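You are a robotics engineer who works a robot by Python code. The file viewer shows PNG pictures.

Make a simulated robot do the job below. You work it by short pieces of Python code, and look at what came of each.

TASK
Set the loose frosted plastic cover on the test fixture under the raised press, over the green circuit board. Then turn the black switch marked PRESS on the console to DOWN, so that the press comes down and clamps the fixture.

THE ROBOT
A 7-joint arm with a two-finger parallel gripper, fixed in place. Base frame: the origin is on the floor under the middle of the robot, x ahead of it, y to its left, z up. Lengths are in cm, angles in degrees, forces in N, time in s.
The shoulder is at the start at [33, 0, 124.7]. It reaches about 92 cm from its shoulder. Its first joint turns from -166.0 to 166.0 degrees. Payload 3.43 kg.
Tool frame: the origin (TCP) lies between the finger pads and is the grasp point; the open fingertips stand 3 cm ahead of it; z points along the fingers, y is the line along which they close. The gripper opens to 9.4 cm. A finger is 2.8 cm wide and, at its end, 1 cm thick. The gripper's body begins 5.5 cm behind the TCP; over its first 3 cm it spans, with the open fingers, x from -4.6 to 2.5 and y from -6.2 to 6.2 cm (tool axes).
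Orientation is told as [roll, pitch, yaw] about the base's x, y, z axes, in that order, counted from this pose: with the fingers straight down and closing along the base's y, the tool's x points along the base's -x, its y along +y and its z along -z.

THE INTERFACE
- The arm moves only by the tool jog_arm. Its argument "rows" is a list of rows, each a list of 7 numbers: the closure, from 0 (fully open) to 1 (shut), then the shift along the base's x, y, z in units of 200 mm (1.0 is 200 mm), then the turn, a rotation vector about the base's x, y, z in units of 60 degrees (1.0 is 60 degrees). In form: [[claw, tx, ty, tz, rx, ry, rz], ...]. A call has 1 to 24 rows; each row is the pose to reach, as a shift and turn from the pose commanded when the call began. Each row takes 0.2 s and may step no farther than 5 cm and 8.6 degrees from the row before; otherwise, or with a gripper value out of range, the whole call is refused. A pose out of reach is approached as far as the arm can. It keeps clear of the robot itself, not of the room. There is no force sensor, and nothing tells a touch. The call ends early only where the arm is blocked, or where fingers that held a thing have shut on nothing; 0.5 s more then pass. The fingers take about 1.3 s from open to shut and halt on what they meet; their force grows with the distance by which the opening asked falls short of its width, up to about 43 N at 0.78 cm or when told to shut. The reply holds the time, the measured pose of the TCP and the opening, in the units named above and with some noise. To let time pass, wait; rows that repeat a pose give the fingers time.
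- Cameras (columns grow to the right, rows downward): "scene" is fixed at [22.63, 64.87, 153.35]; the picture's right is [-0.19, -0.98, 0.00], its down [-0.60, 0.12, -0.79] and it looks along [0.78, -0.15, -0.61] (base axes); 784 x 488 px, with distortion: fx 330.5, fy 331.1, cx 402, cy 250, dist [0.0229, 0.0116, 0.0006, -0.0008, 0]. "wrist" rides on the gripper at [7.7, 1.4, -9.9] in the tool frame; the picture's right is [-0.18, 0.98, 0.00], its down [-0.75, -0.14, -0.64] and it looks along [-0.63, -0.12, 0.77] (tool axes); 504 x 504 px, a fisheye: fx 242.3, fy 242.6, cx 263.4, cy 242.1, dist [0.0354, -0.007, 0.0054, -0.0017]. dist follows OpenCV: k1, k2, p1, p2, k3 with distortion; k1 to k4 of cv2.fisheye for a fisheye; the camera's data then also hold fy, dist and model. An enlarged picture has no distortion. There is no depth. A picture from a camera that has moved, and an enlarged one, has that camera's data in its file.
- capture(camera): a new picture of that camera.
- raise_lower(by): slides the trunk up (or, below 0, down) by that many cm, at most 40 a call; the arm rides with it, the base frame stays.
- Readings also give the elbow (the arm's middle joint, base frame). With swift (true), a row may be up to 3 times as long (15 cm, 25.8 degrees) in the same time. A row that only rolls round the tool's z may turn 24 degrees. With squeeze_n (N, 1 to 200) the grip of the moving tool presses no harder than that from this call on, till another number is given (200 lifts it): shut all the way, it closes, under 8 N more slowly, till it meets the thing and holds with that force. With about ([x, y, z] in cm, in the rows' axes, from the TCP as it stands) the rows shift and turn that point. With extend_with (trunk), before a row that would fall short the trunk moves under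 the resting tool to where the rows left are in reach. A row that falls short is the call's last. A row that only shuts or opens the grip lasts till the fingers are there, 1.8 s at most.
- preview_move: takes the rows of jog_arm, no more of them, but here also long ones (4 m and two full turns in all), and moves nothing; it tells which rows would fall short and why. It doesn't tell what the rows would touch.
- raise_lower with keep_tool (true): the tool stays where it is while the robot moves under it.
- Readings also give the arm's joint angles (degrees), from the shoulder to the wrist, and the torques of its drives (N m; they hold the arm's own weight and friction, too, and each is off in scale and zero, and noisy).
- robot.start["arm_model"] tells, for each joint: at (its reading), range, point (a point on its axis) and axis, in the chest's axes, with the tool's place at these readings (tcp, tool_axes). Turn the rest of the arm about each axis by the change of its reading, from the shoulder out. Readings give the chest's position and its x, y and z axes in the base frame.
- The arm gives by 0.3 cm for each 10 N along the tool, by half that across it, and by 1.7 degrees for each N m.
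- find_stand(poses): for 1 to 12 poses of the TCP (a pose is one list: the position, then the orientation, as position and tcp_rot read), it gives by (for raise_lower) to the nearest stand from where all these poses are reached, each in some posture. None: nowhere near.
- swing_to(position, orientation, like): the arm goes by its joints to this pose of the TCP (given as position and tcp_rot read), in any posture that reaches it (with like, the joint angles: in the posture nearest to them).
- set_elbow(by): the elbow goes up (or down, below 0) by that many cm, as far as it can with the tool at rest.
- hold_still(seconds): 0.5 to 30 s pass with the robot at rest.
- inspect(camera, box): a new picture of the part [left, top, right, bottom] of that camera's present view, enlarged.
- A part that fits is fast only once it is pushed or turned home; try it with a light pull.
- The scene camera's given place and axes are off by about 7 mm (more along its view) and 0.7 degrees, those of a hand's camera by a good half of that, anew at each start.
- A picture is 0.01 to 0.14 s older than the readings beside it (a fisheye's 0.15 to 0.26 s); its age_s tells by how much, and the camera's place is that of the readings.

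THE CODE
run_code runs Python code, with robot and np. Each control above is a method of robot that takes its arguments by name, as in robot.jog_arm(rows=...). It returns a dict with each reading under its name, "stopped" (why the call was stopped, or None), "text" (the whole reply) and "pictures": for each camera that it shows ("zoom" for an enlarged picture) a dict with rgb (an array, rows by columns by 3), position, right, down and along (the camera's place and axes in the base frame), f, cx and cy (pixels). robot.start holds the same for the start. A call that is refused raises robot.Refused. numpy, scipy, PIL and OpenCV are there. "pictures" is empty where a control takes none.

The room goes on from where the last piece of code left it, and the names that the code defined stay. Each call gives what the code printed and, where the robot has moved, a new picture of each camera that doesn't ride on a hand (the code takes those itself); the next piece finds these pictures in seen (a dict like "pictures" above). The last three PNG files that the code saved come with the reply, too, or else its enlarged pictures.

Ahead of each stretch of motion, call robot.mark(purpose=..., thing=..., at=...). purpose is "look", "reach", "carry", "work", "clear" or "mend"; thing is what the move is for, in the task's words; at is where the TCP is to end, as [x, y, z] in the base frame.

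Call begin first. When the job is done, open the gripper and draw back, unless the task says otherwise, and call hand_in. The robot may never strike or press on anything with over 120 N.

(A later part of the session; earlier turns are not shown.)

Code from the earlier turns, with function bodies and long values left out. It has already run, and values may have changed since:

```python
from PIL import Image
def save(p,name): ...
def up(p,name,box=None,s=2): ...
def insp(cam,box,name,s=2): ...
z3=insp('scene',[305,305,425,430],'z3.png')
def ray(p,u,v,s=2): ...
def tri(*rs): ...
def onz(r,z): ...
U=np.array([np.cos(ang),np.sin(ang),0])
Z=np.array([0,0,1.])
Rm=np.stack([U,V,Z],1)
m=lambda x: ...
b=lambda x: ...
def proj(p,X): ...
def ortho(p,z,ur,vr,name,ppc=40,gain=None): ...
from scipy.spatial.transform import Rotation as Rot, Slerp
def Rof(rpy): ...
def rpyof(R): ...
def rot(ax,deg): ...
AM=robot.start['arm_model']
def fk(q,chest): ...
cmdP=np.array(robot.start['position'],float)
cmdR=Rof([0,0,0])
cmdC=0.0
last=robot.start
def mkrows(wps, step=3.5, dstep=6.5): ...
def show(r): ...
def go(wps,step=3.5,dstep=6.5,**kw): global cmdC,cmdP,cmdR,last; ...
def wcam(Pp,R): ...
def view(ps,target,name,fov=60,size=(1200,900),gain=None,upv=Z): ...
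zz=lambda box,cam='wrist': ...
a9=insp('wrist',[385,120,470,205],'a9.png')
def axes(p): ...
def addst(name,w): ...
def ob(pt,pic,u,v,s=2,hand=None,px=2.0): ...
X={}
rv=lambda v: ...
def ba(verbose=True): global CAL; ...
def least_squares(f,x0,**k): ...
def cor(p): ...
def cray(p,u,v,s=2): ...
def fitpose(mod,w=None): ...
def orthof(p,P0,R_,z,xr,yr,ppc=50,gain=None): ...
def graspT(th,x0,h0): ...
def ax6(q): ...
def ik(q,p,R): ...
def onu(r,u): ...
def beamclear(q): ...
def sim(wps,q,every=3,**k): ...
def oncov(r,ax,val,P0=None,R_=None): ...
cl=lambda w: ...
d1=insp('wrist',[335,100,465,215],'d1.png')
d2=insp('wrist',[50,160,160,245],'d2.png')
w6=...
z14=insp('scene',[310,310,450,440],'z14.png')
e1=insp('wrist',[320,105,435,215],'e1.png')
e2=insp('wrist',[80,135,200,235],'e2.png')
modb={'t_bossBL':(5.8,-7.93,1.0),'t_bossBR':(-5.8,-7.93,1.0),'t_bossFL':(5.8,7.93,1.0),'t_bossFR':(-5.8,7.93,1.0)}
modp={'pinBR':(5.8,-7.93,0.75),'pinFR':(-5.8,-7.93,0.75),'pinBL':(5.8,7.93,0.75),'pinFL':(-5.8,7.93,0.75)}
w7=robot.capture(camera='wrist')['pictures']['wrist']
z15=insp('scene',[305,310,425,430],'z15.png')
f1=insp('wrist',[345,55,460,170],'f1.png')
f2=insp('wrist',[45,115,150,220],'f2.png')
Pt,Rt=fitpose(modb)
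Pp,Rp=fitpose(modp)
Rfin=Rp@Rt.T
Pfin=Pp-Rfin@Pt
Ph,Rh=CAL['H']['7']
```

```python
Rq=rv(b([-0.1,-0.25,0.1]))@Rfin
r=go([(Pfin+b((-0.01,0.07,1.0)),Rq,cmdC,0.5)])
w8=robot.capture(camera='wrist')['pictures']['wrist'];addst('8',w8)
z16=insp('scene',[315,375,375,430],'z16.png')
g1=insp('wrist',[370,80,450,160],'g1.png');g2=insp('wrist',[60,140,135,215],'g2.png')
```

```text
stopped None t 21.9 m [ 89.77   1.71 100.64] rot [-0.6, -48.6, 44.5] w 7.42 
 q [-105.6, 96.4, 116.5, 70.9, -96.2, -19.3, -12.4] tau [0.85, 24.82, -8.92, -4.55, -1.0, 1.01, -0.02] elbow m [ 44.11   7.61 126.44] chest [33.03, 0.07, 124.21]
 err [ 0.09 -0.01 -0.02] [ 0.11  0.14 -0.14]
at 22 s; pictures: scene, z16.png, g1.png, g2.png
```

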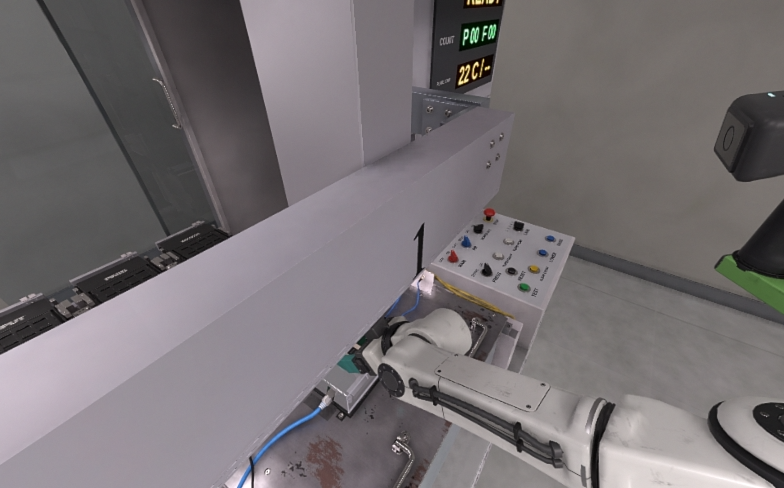

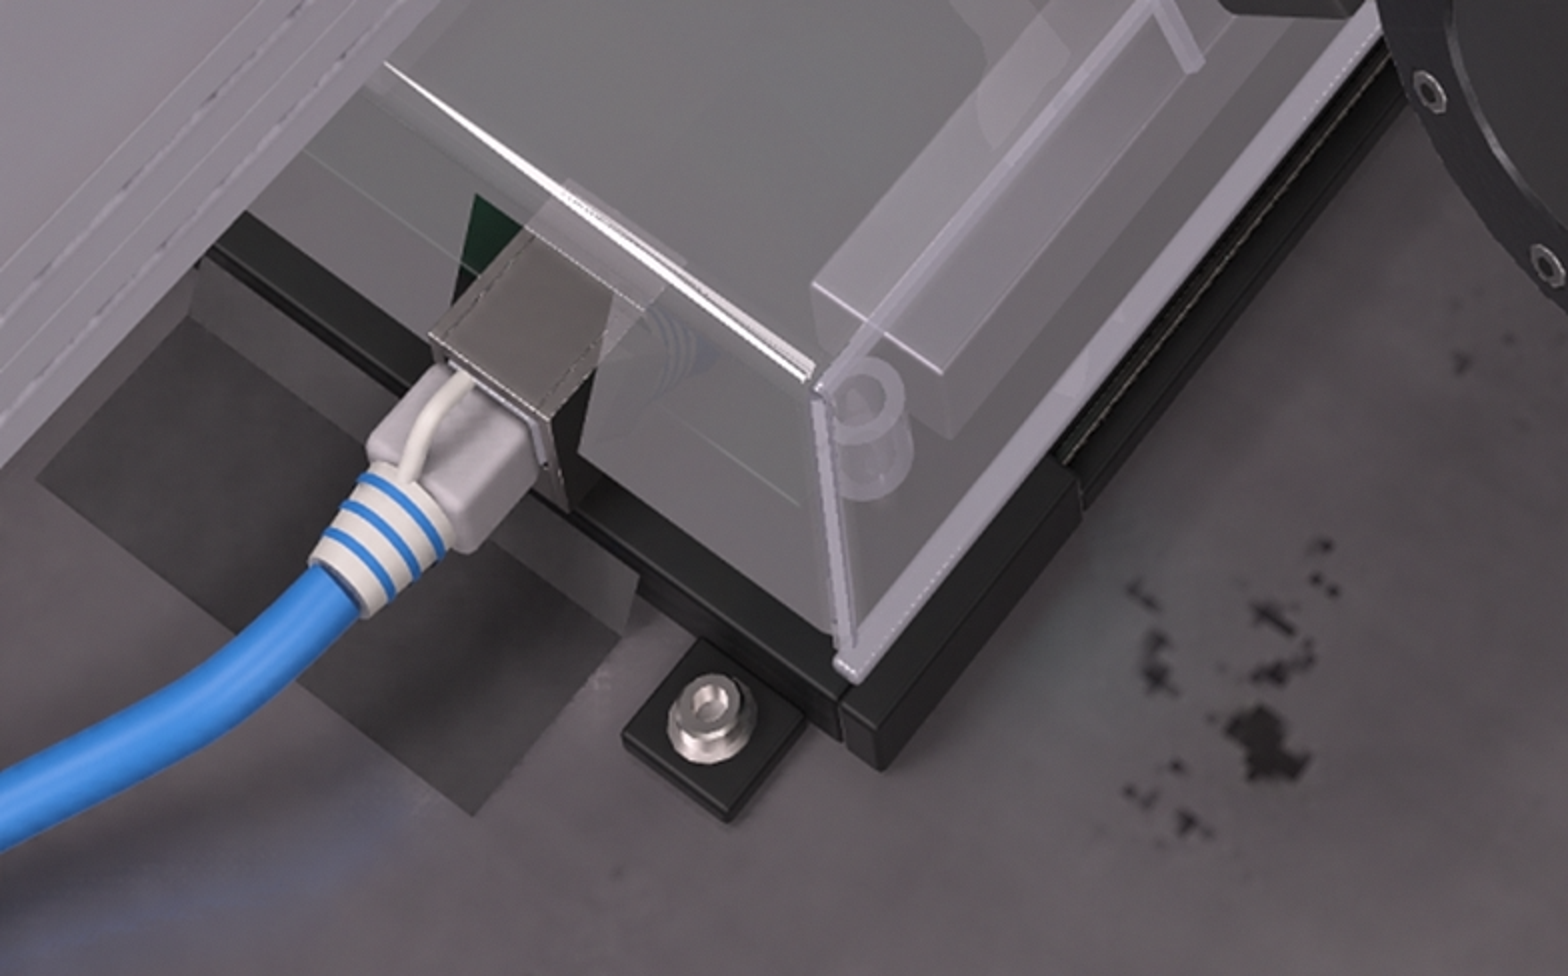

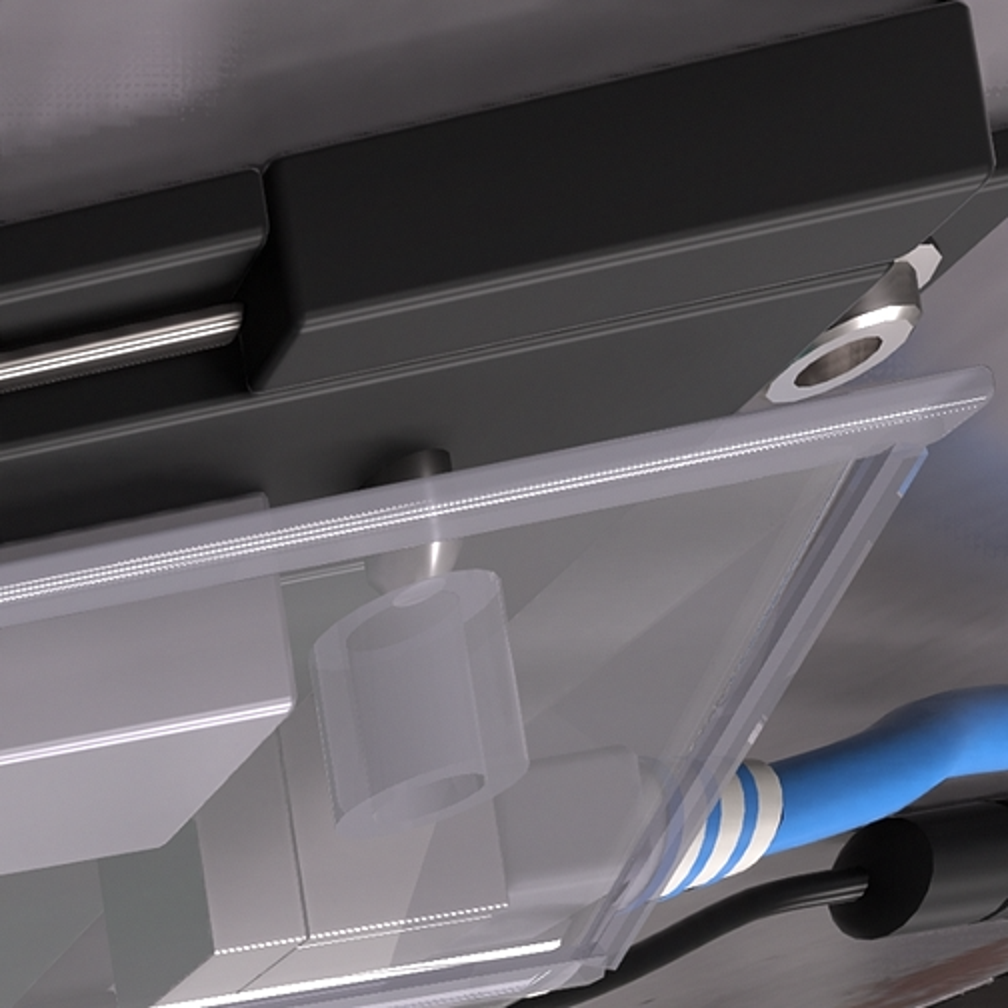

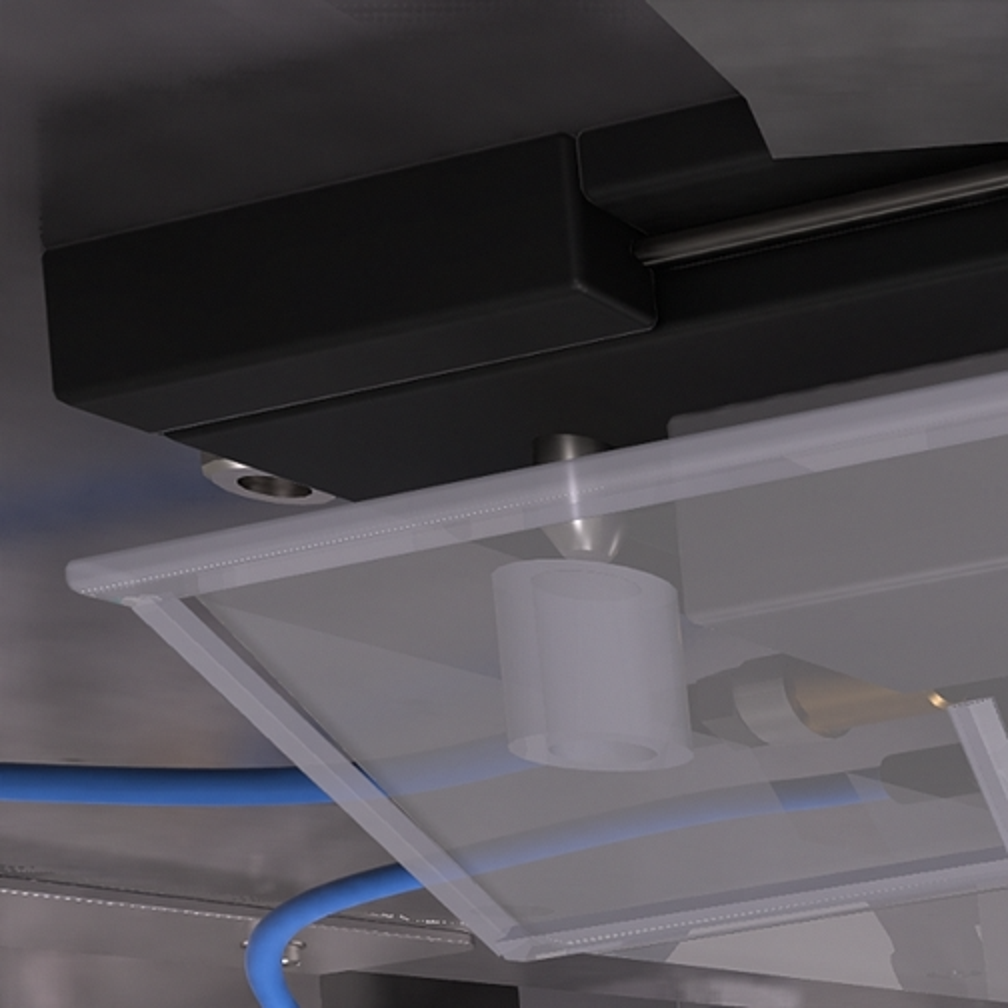

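```python
r=go([(cmdP+b((-0.02,0.05,-0.25)),cmdR,cmdC,0.3),(cmdP+b((-0.02,0.05,-0.95)),cmdR,cmdC,0.25)])
w9=robot.capture(camera='wrist')['pictures']['wrist'];addst('9',w9)
z17=insp('scene',[315,375,375,430],'z17.png')
h1=insp('wrist',[335,95,465,220],'h1.png');h2=insp('wrist',[50,145,175,245],'h2.png')
```

```text
stopped None t 23.0 m [ 89.76   1.76 100.59] rot [-0.3, -48.8, 44.3] w 7.42 
 q [-105.6, 96.3, 116.6, 70.8, -95.6, -19.0, -12.8] tau [0.27, 15.64, -1.07, -3.03, -0.31, -1.07, -0.17] elbow m [ 44.11   7.61 126.44] chest [32.99, 0.03, 124.23]
 err [ 0.1  -0.01  0.88] [ 0.31 -0.06 -0.12]
at 23 s; pictures: scene, z17.png, h1.png, h2.png
```

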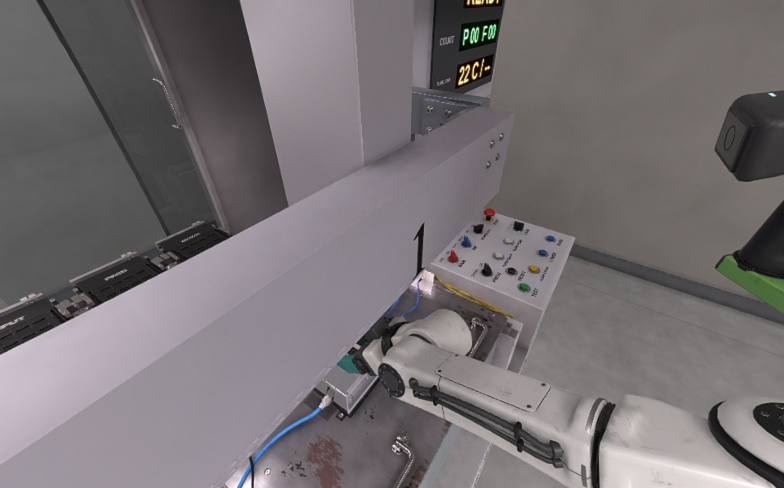

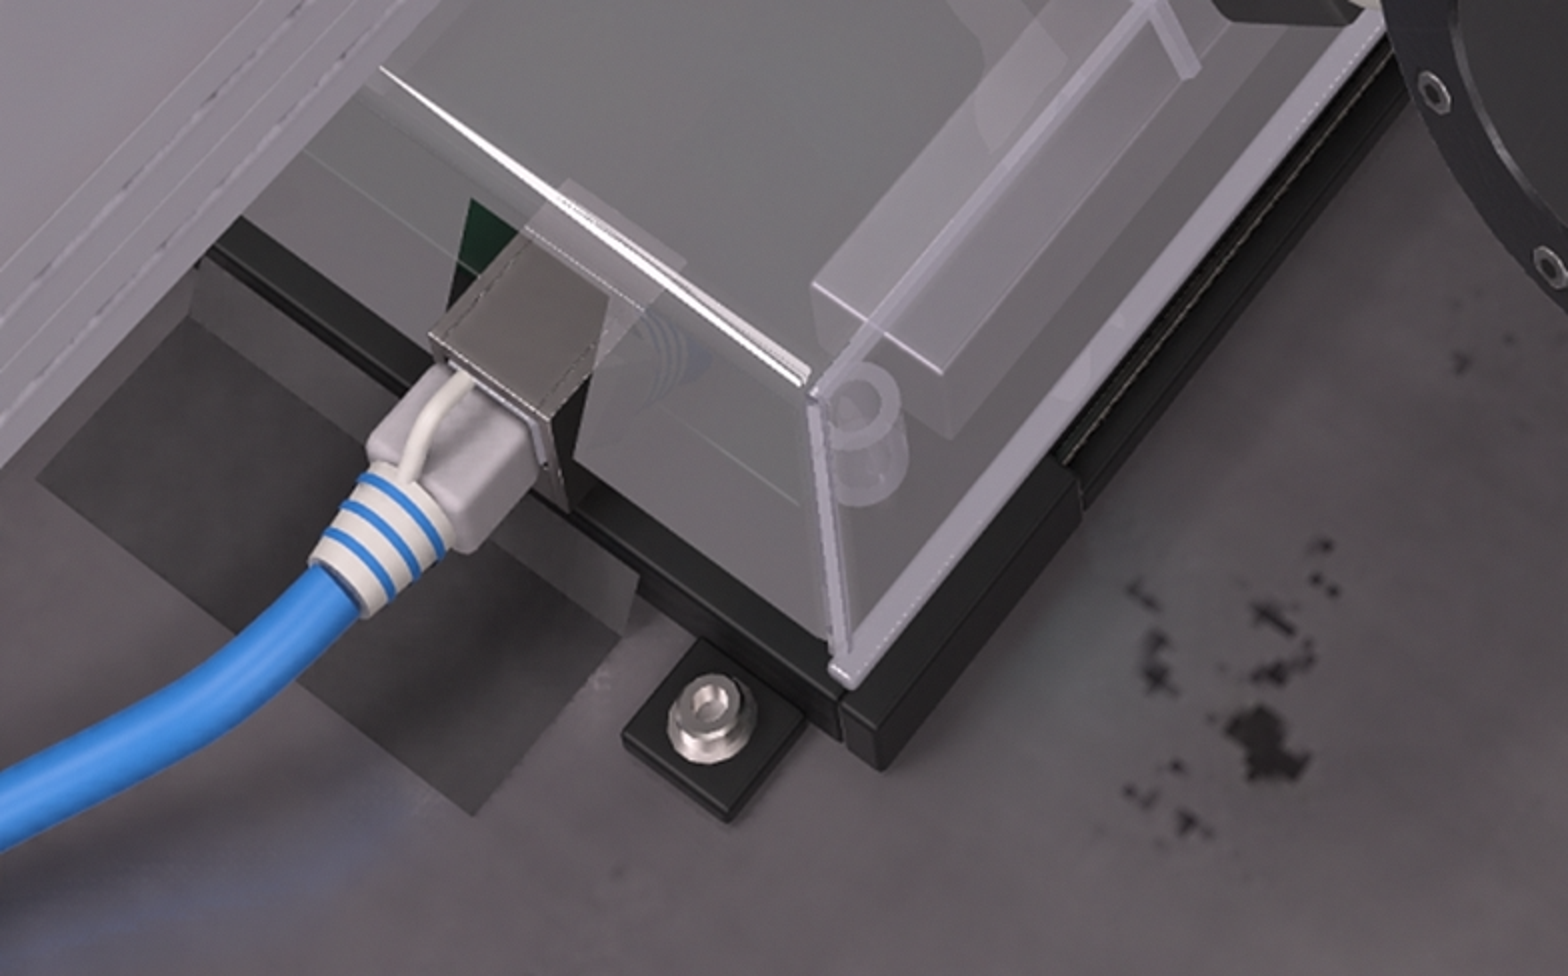

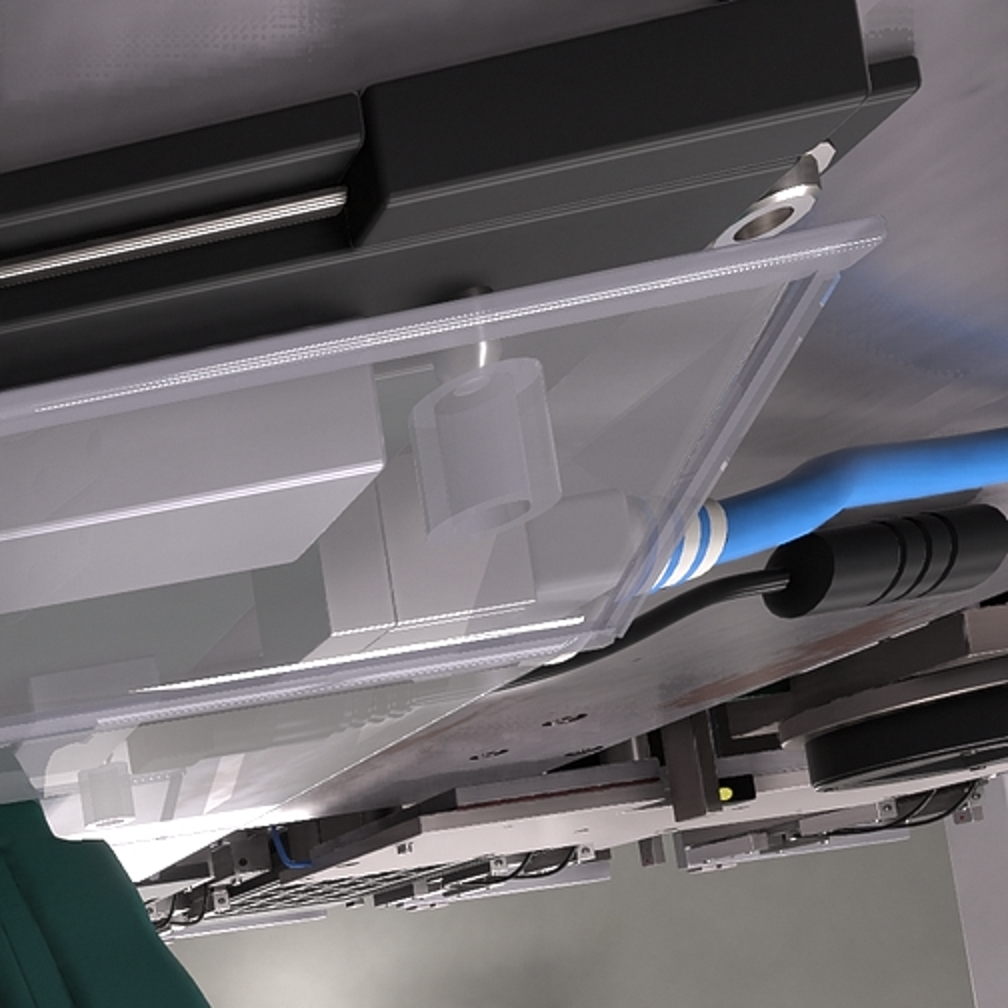

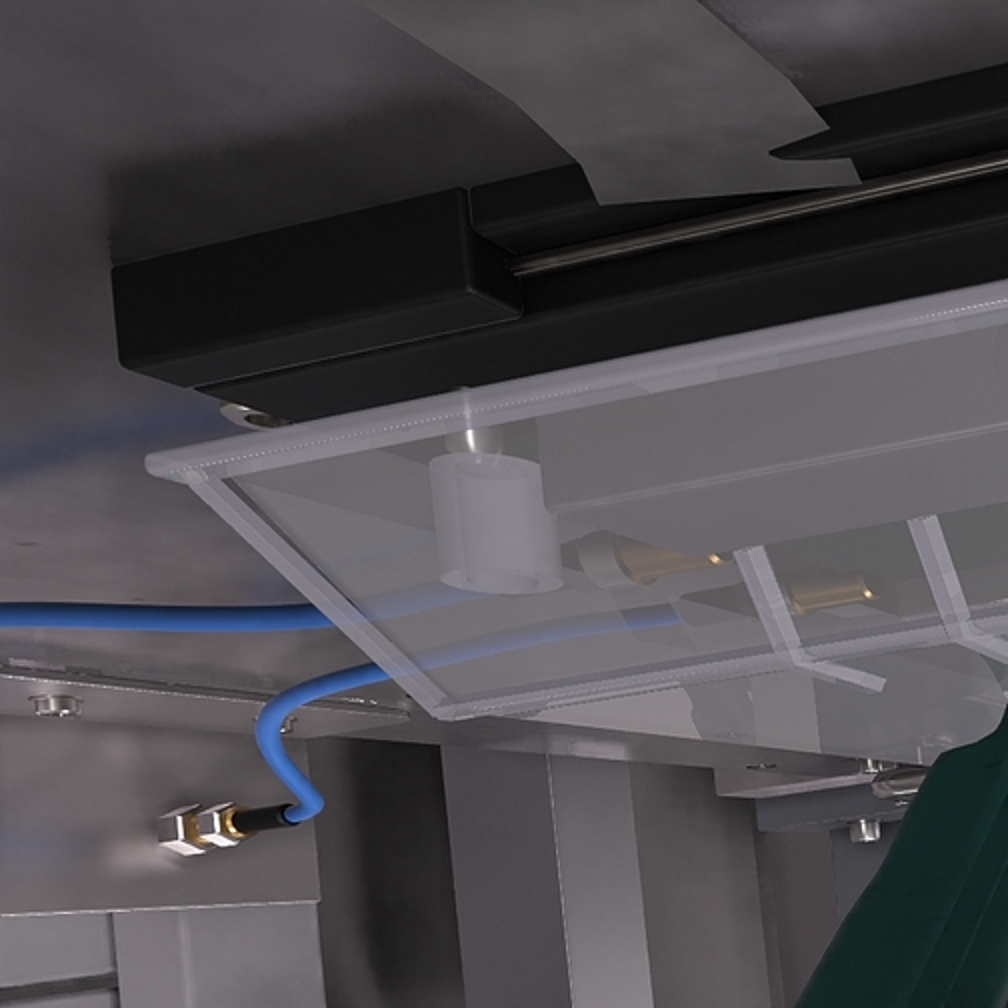

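```python
q=np.array(last['joint angles']);ch=np.array(last['chest position'])
def jac(q):
    pts,R=fk(q,ch);A=[];Rk=np.eye(3)
    for i in range(7):
        a=Rk@np.array(AM['axis'][i]);A.append(np.r_[m(np.cross(a,pts[-1]-pts[i]))/100,m(a)]);Rk=Rk@rot(AM['axis'][i],q[i]-AM['at'][i])
    return np.array(A)
J=jac(q);tau0=(np.array([0.85,24.82,-8.92,-4.55,-1.0,1.01,-0.02])+[0.88,24.02,-9.31,-4.84,-1.04,0.98,0.06])/2;dt=np.array(last['joint torques'])-tau0
sg=np.array([.5,.5,.4,.3,.08,.08,.05])
print(J,dt);W=np.linalg.lstsq(J/sg[:,None],-dt/sg,rcond=None)[0];print('wrench',W)
for name,c in {'tips':(1.3,0,-3),'tipL':(1.3,4.2,-3),'tipR':(1.3,-4.2,-3),'centre':(2.6,0,-3.9),'frontpins':(-3.2,0,-3.9),'backpins':(8.4,0,-3.9),'rj':(0,9,-2)}.items():
    c=np.array(c)/100;G=np.stack([np.r_[e,np.cross(c,e)] for e in np.eye(3)],1);F,rs,_,_=np.linalg.lstsq(J@G/sg[:,None],-dt/sg,rcond=None);print(name,F,rs)
def tdir(p,u,v): return axes(p).T@ray(p,u,v)[1]*100
for a in[(d1,500,510),(e1,748,426),(f1,417,816),(g1,430,797),(h1,495,515),(d2,535,530),(e2,248,635),(f2,647,778),(g2,601,752),(h2,502,580),(d1,111,816),(e1,238,834),(h1,109,821)]: print(tdir(*a))
ims=[np.asarray(w['rgb'])[90:300,40:470] for w in(w8,w9)]
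Image.fromarray(np.concatenate(ims).astype(np.uint8)).resize((1290,1260),Image.BICUBIC).save('cmp.png')
h3=insp('wrist',[290,150,375,235],'h3.png');h4=insp('wrist',[160,170,245,255],'h4.png')
```

```text
[[ 0.25 -0.66  0.    0.    0.   -1.  ]
 [ 0.12  0.21  0.54  0.87 -0.49  0.  ]
 [-0.23  0.19 -0.46  0.48  0.87  0.11]
 [-0.13 -0.49 -0.12 -0.34  0.3  -0.89]
 [-0.01  0.08 -0.05  0.92 -0.08 -0.38]
 [ 0.13 -0.05  0.15 -0.16 -0.97 -0.16]
 [-0.    0.   -0.    0.75 -0.01 -0.66]] [-0.59 -8.78  8.04  1.67  0.71 -2.06 -0.19]
wrench [ 1.09 -0.73 17.3   0.23  0.69 -0.04]
tips [-3.27 -0.27 16.61] [32.59]
tipL [-5.89 -2.9  18.57] [45.42]
tipR [-2.41  1.34 14.28] [188.86]
centre [-4.29 -0.35 16.63] [37.23]
frontpins [ 0.97  0.46 16.46] [21.75]
backpins [-8.36 -0.9  15.89] [72.76]
rj [-7.35 -6.31 18.26] [274.91]
[ 56.75 -36.08  74.01]
[ 56.76 -36.36  73.87]
[ 56.82 -36.44  73.77]
[ 56.72 -36.35  73.91]
[ 56.81 -36.39  73.82]
[-62.27 -15.87  76.62]
[-62.39 -16.1   76.47]
[-62.35 -16.17  76.49]
[-62.37 -16.05  76.5 ]
[-62.38 -16.11  76.48]
[ 37.04 -18.6   91.  ]
[ 37.05 -18.5   91.02]
[ 37.   -18.67  91.01]
at 23 s; pictures: cmp.png, h3.png, h4.png
```

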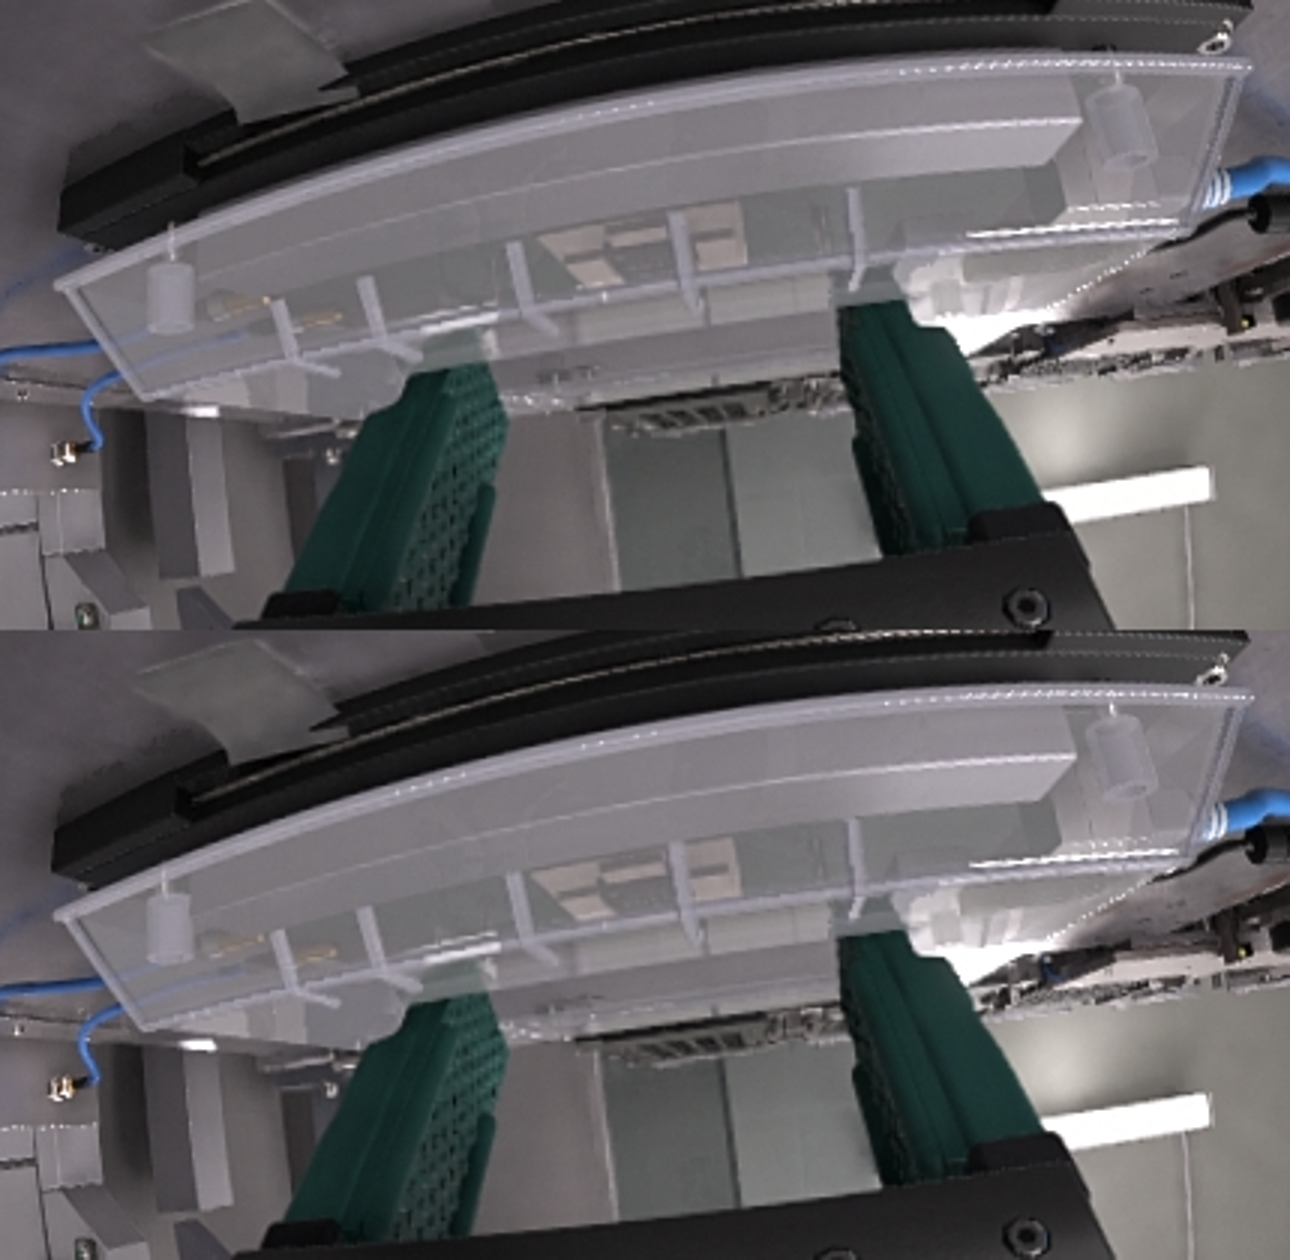

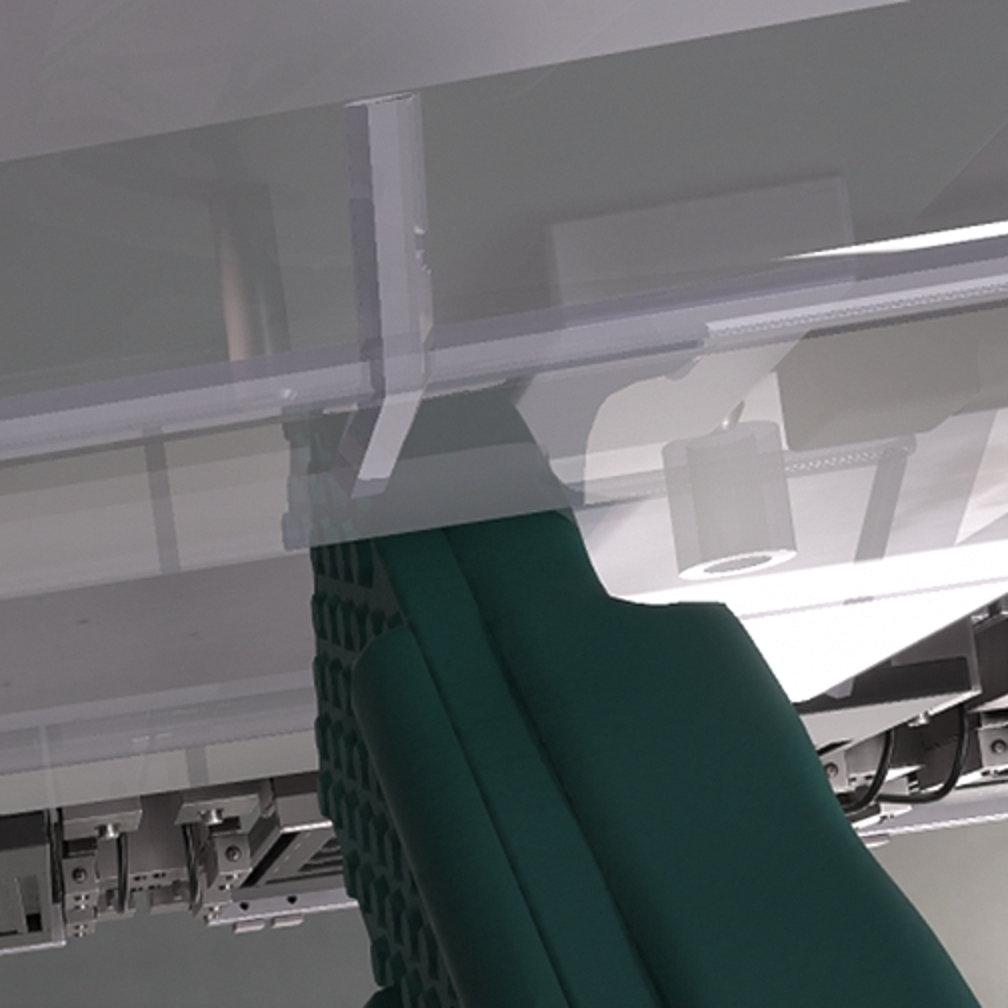

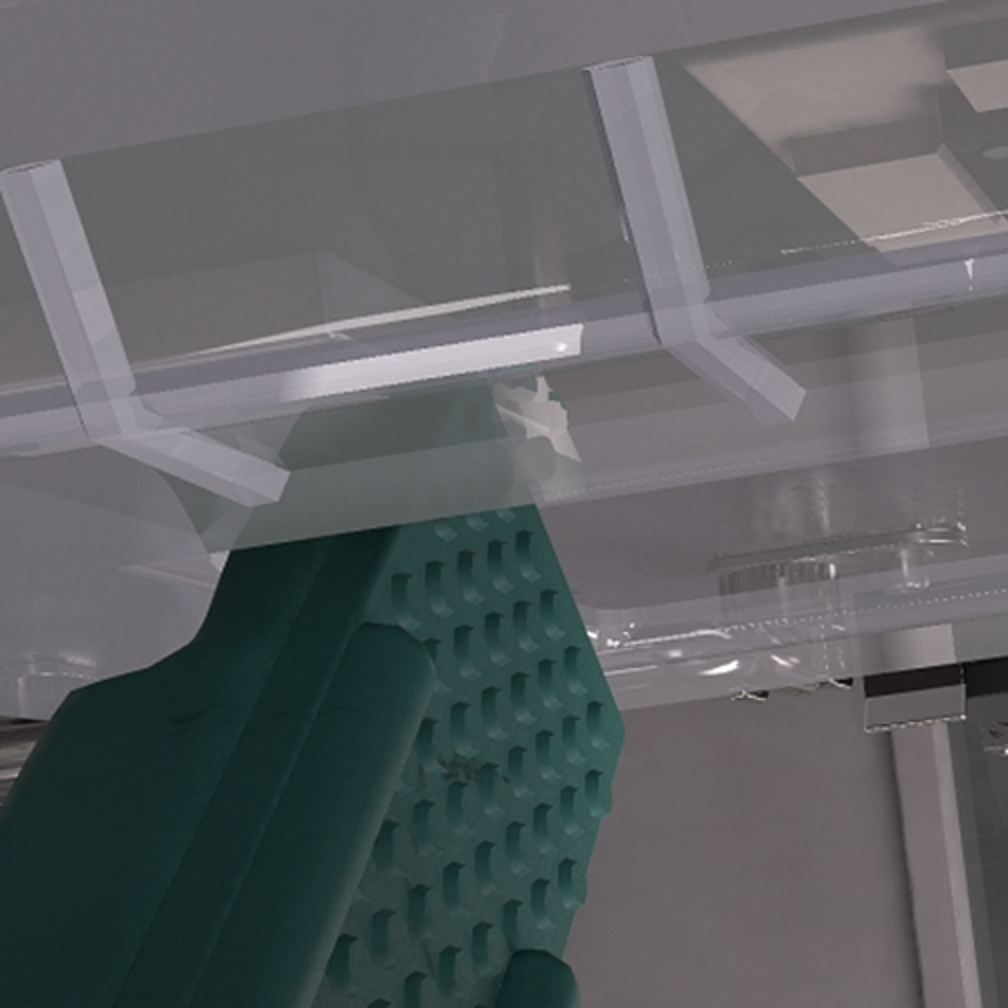

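```python
def insp2(cam,box,name,lo=2,hi=98):
    p=zz(box,cam);a=np.asarray(p['rgb']).astype(float);l,h=np.percentile(a,[lo,hi]);q=dict(p);q['rgb']=np.clip((a-l)*255/(h-l),0,255);up(q,name);return p
i1=insp2('wrist',[390,103,436,149],'i1.png',25,99);i2=insp2('wrist',[73,160,119,206],'i2.png',20,99);i3=insp2('wrist',[335,172,367,204],'i3.png',30,90)
```

```text
at 23 s; pictures: i1.png, i2.png, i3.png
```

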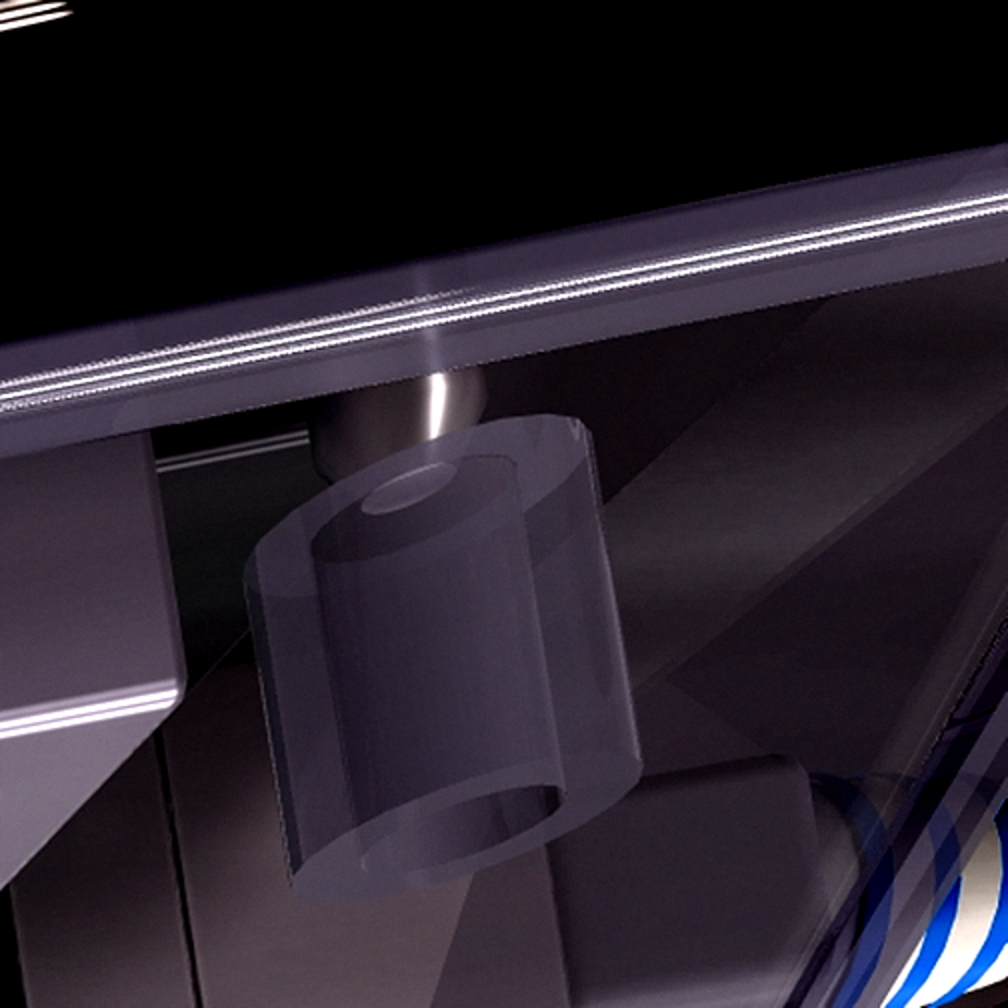

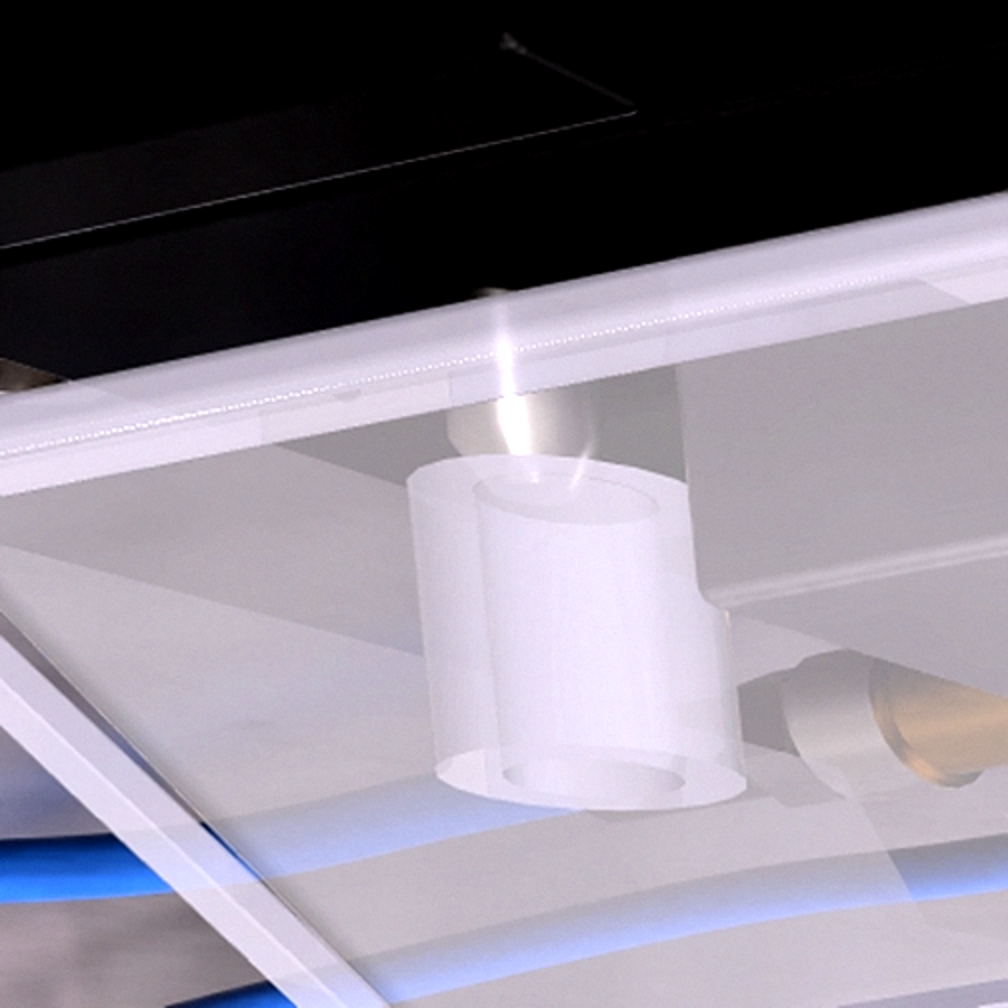

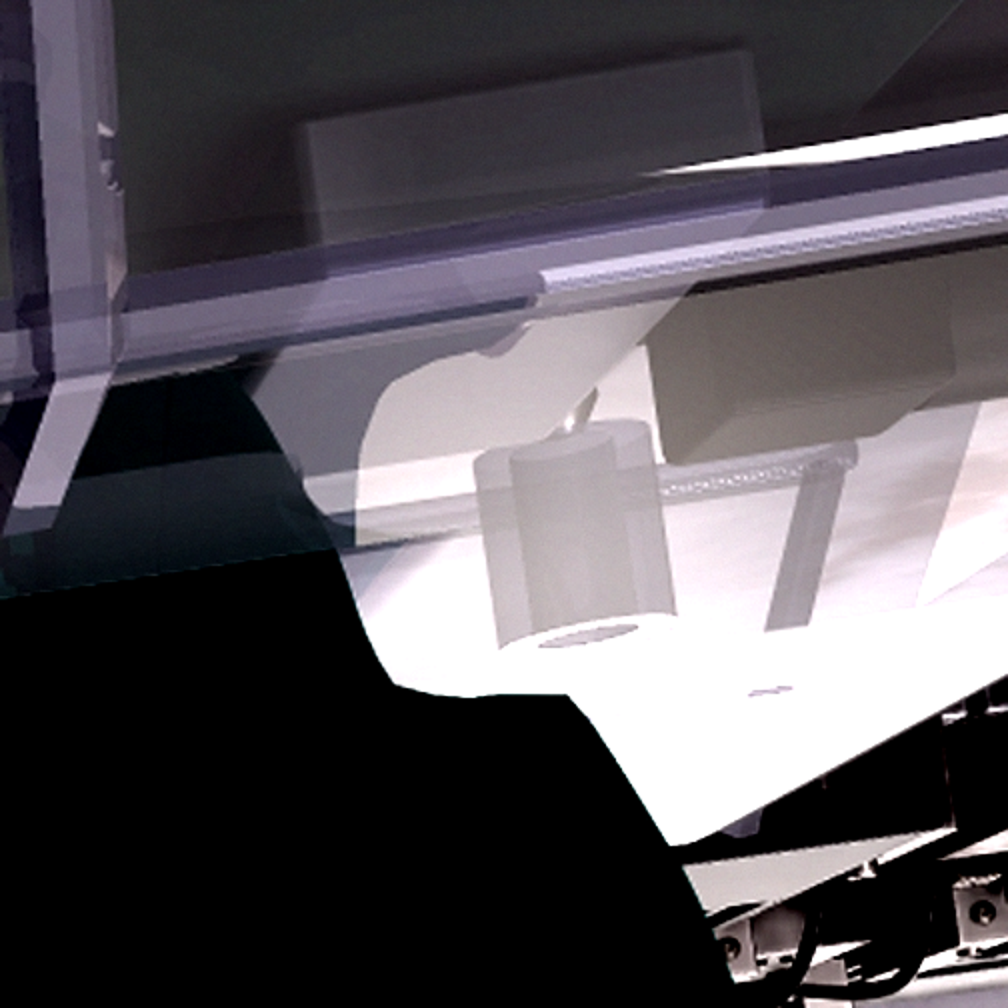

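```python
p=cmdP+b((-0.05,-0.04,0.93))
robot.mark(purpose='carry',thing='frosted plastic cover',at=list(map(float,p)))
r=go([(p,cmdR,cmdC,0.5)])
w10=robot.capture(camera='wrist')['pictures']['wrist']
i1=insp2('wrist',[390,103,436,149],'i1.png',25,99);i2=insp2('wrist',[73,160,119,206],'i2.png',30,99.9);i3=insp2('wrist',[335,172,367,204],'i3.png',30,90)
```

```text
stopped None t 23.7 m [ 89.72   1.69 100.64] rot [-0.6, -48.6, 44.3] w 7.42 
 q [-105.8, 96.3, 116.2, 71.1, -95.6, -19.4, -12.7] tau [-0.22, 24.01, -9.38, -5.05, -1.14, 0.9, 0.0] elbow m [ 44.42   7.64 126.84] chest [33.04, 0.08, 124.18]
 err [ 0.12 -0.05 -0.  ] [ 0.11  0.14 -0.34]
at 24 s; pictures: scene, i1.png, i2.png, i3.png
```

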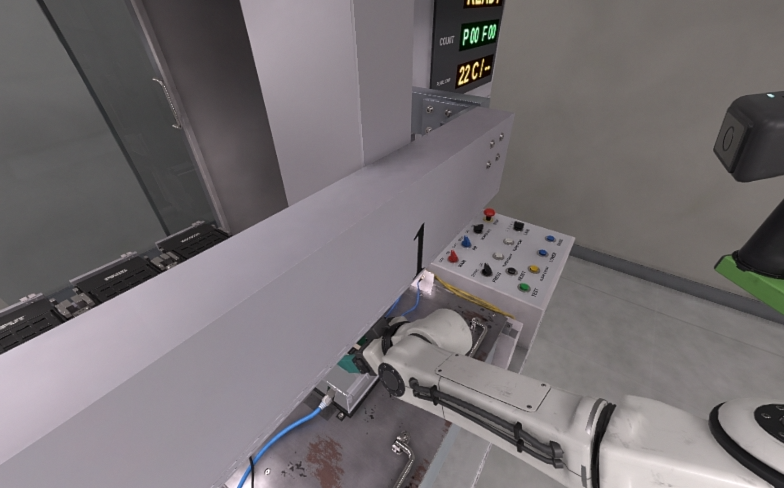

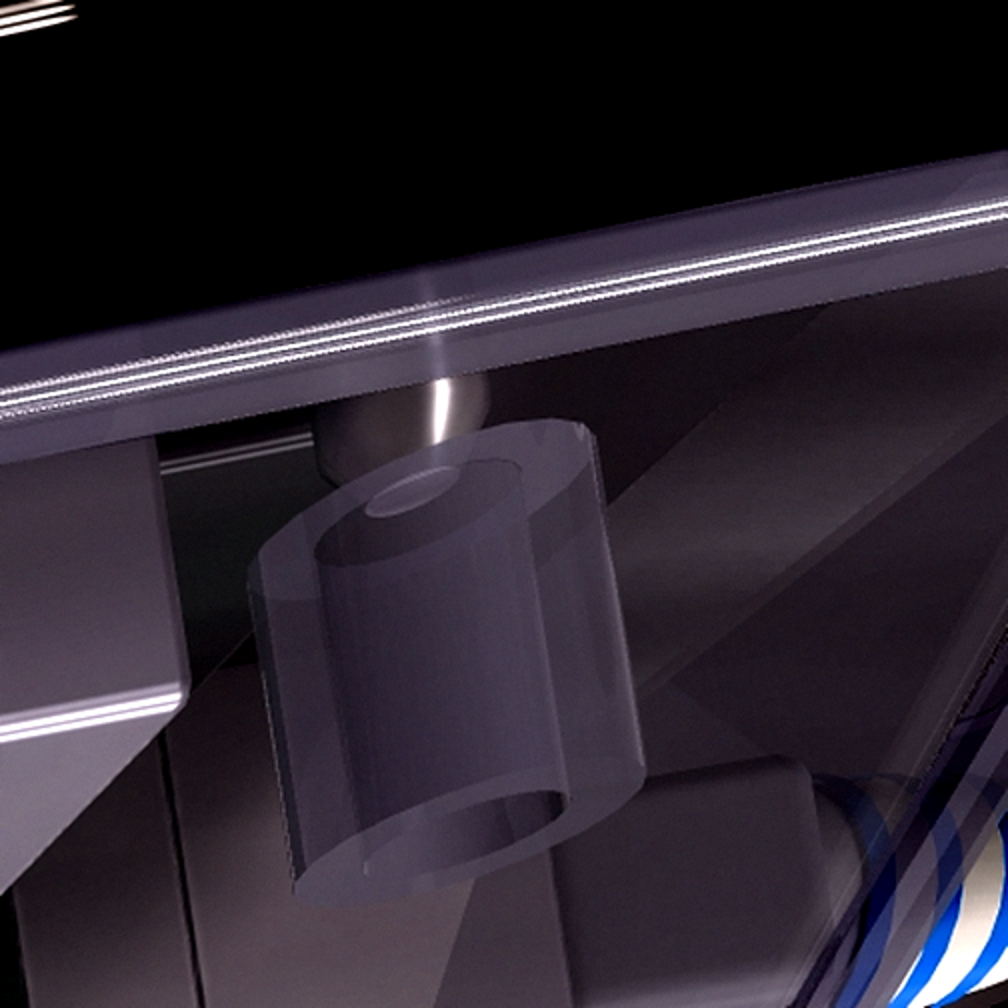

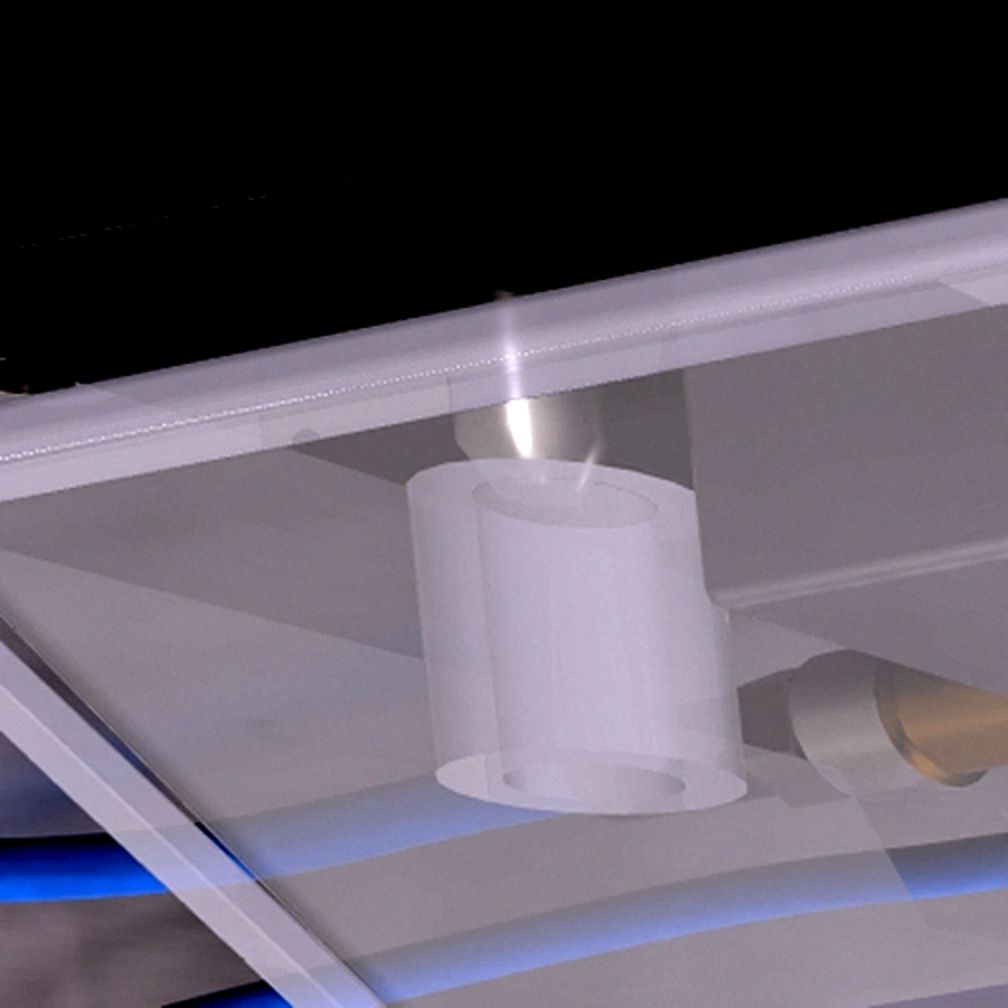

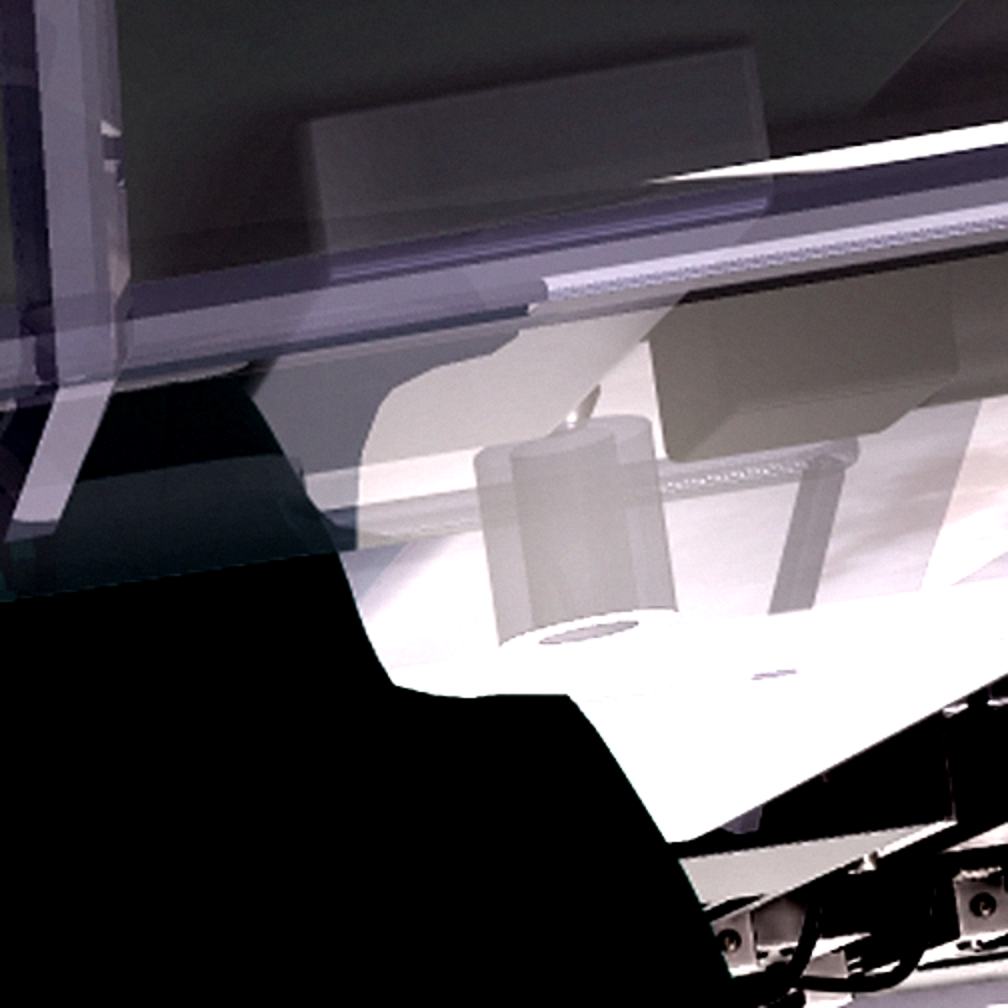

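```python
p=cmdP+b((-0.025,-0.025,0.1))
robot.mark(purpose='carry',thing='frosted plastic cover',at=list(map(float,Pfin)))
r=go([(p,cmdR,cmdC,0.5)])
def three():
    global i1,i2,i3
    i1=insp2('wrist',[390,103,436,149],'i1.png',25,99);i2=insp2('wrist',[73,160,119,206],'i2.png',45,99.9);i3=insp2('wrist',[335,172,367,204],'i3.png',30,90)
three()
```

```text
stopped None t 24.3 m [ 89.67   1.66 100.55] rot [-0.8, -48.5, 44.7] w 7.42 
 q [-105.9, 96.4, 116.1, 71.4, -95.6, -19.6, -12.9] tau [0.95, 24.86, -9.15, -4.56, -0.94, 1.07, -0.01] elbow m [ 44.11   7.47 126.77] chest [33.04, 0.07, 124.2]
 err [ 0.09 -0.05 -0.19] [-0.02  0.24 -0.09]
at 24 s; pictures: scene, i1.png, i2.png, i3.png
```

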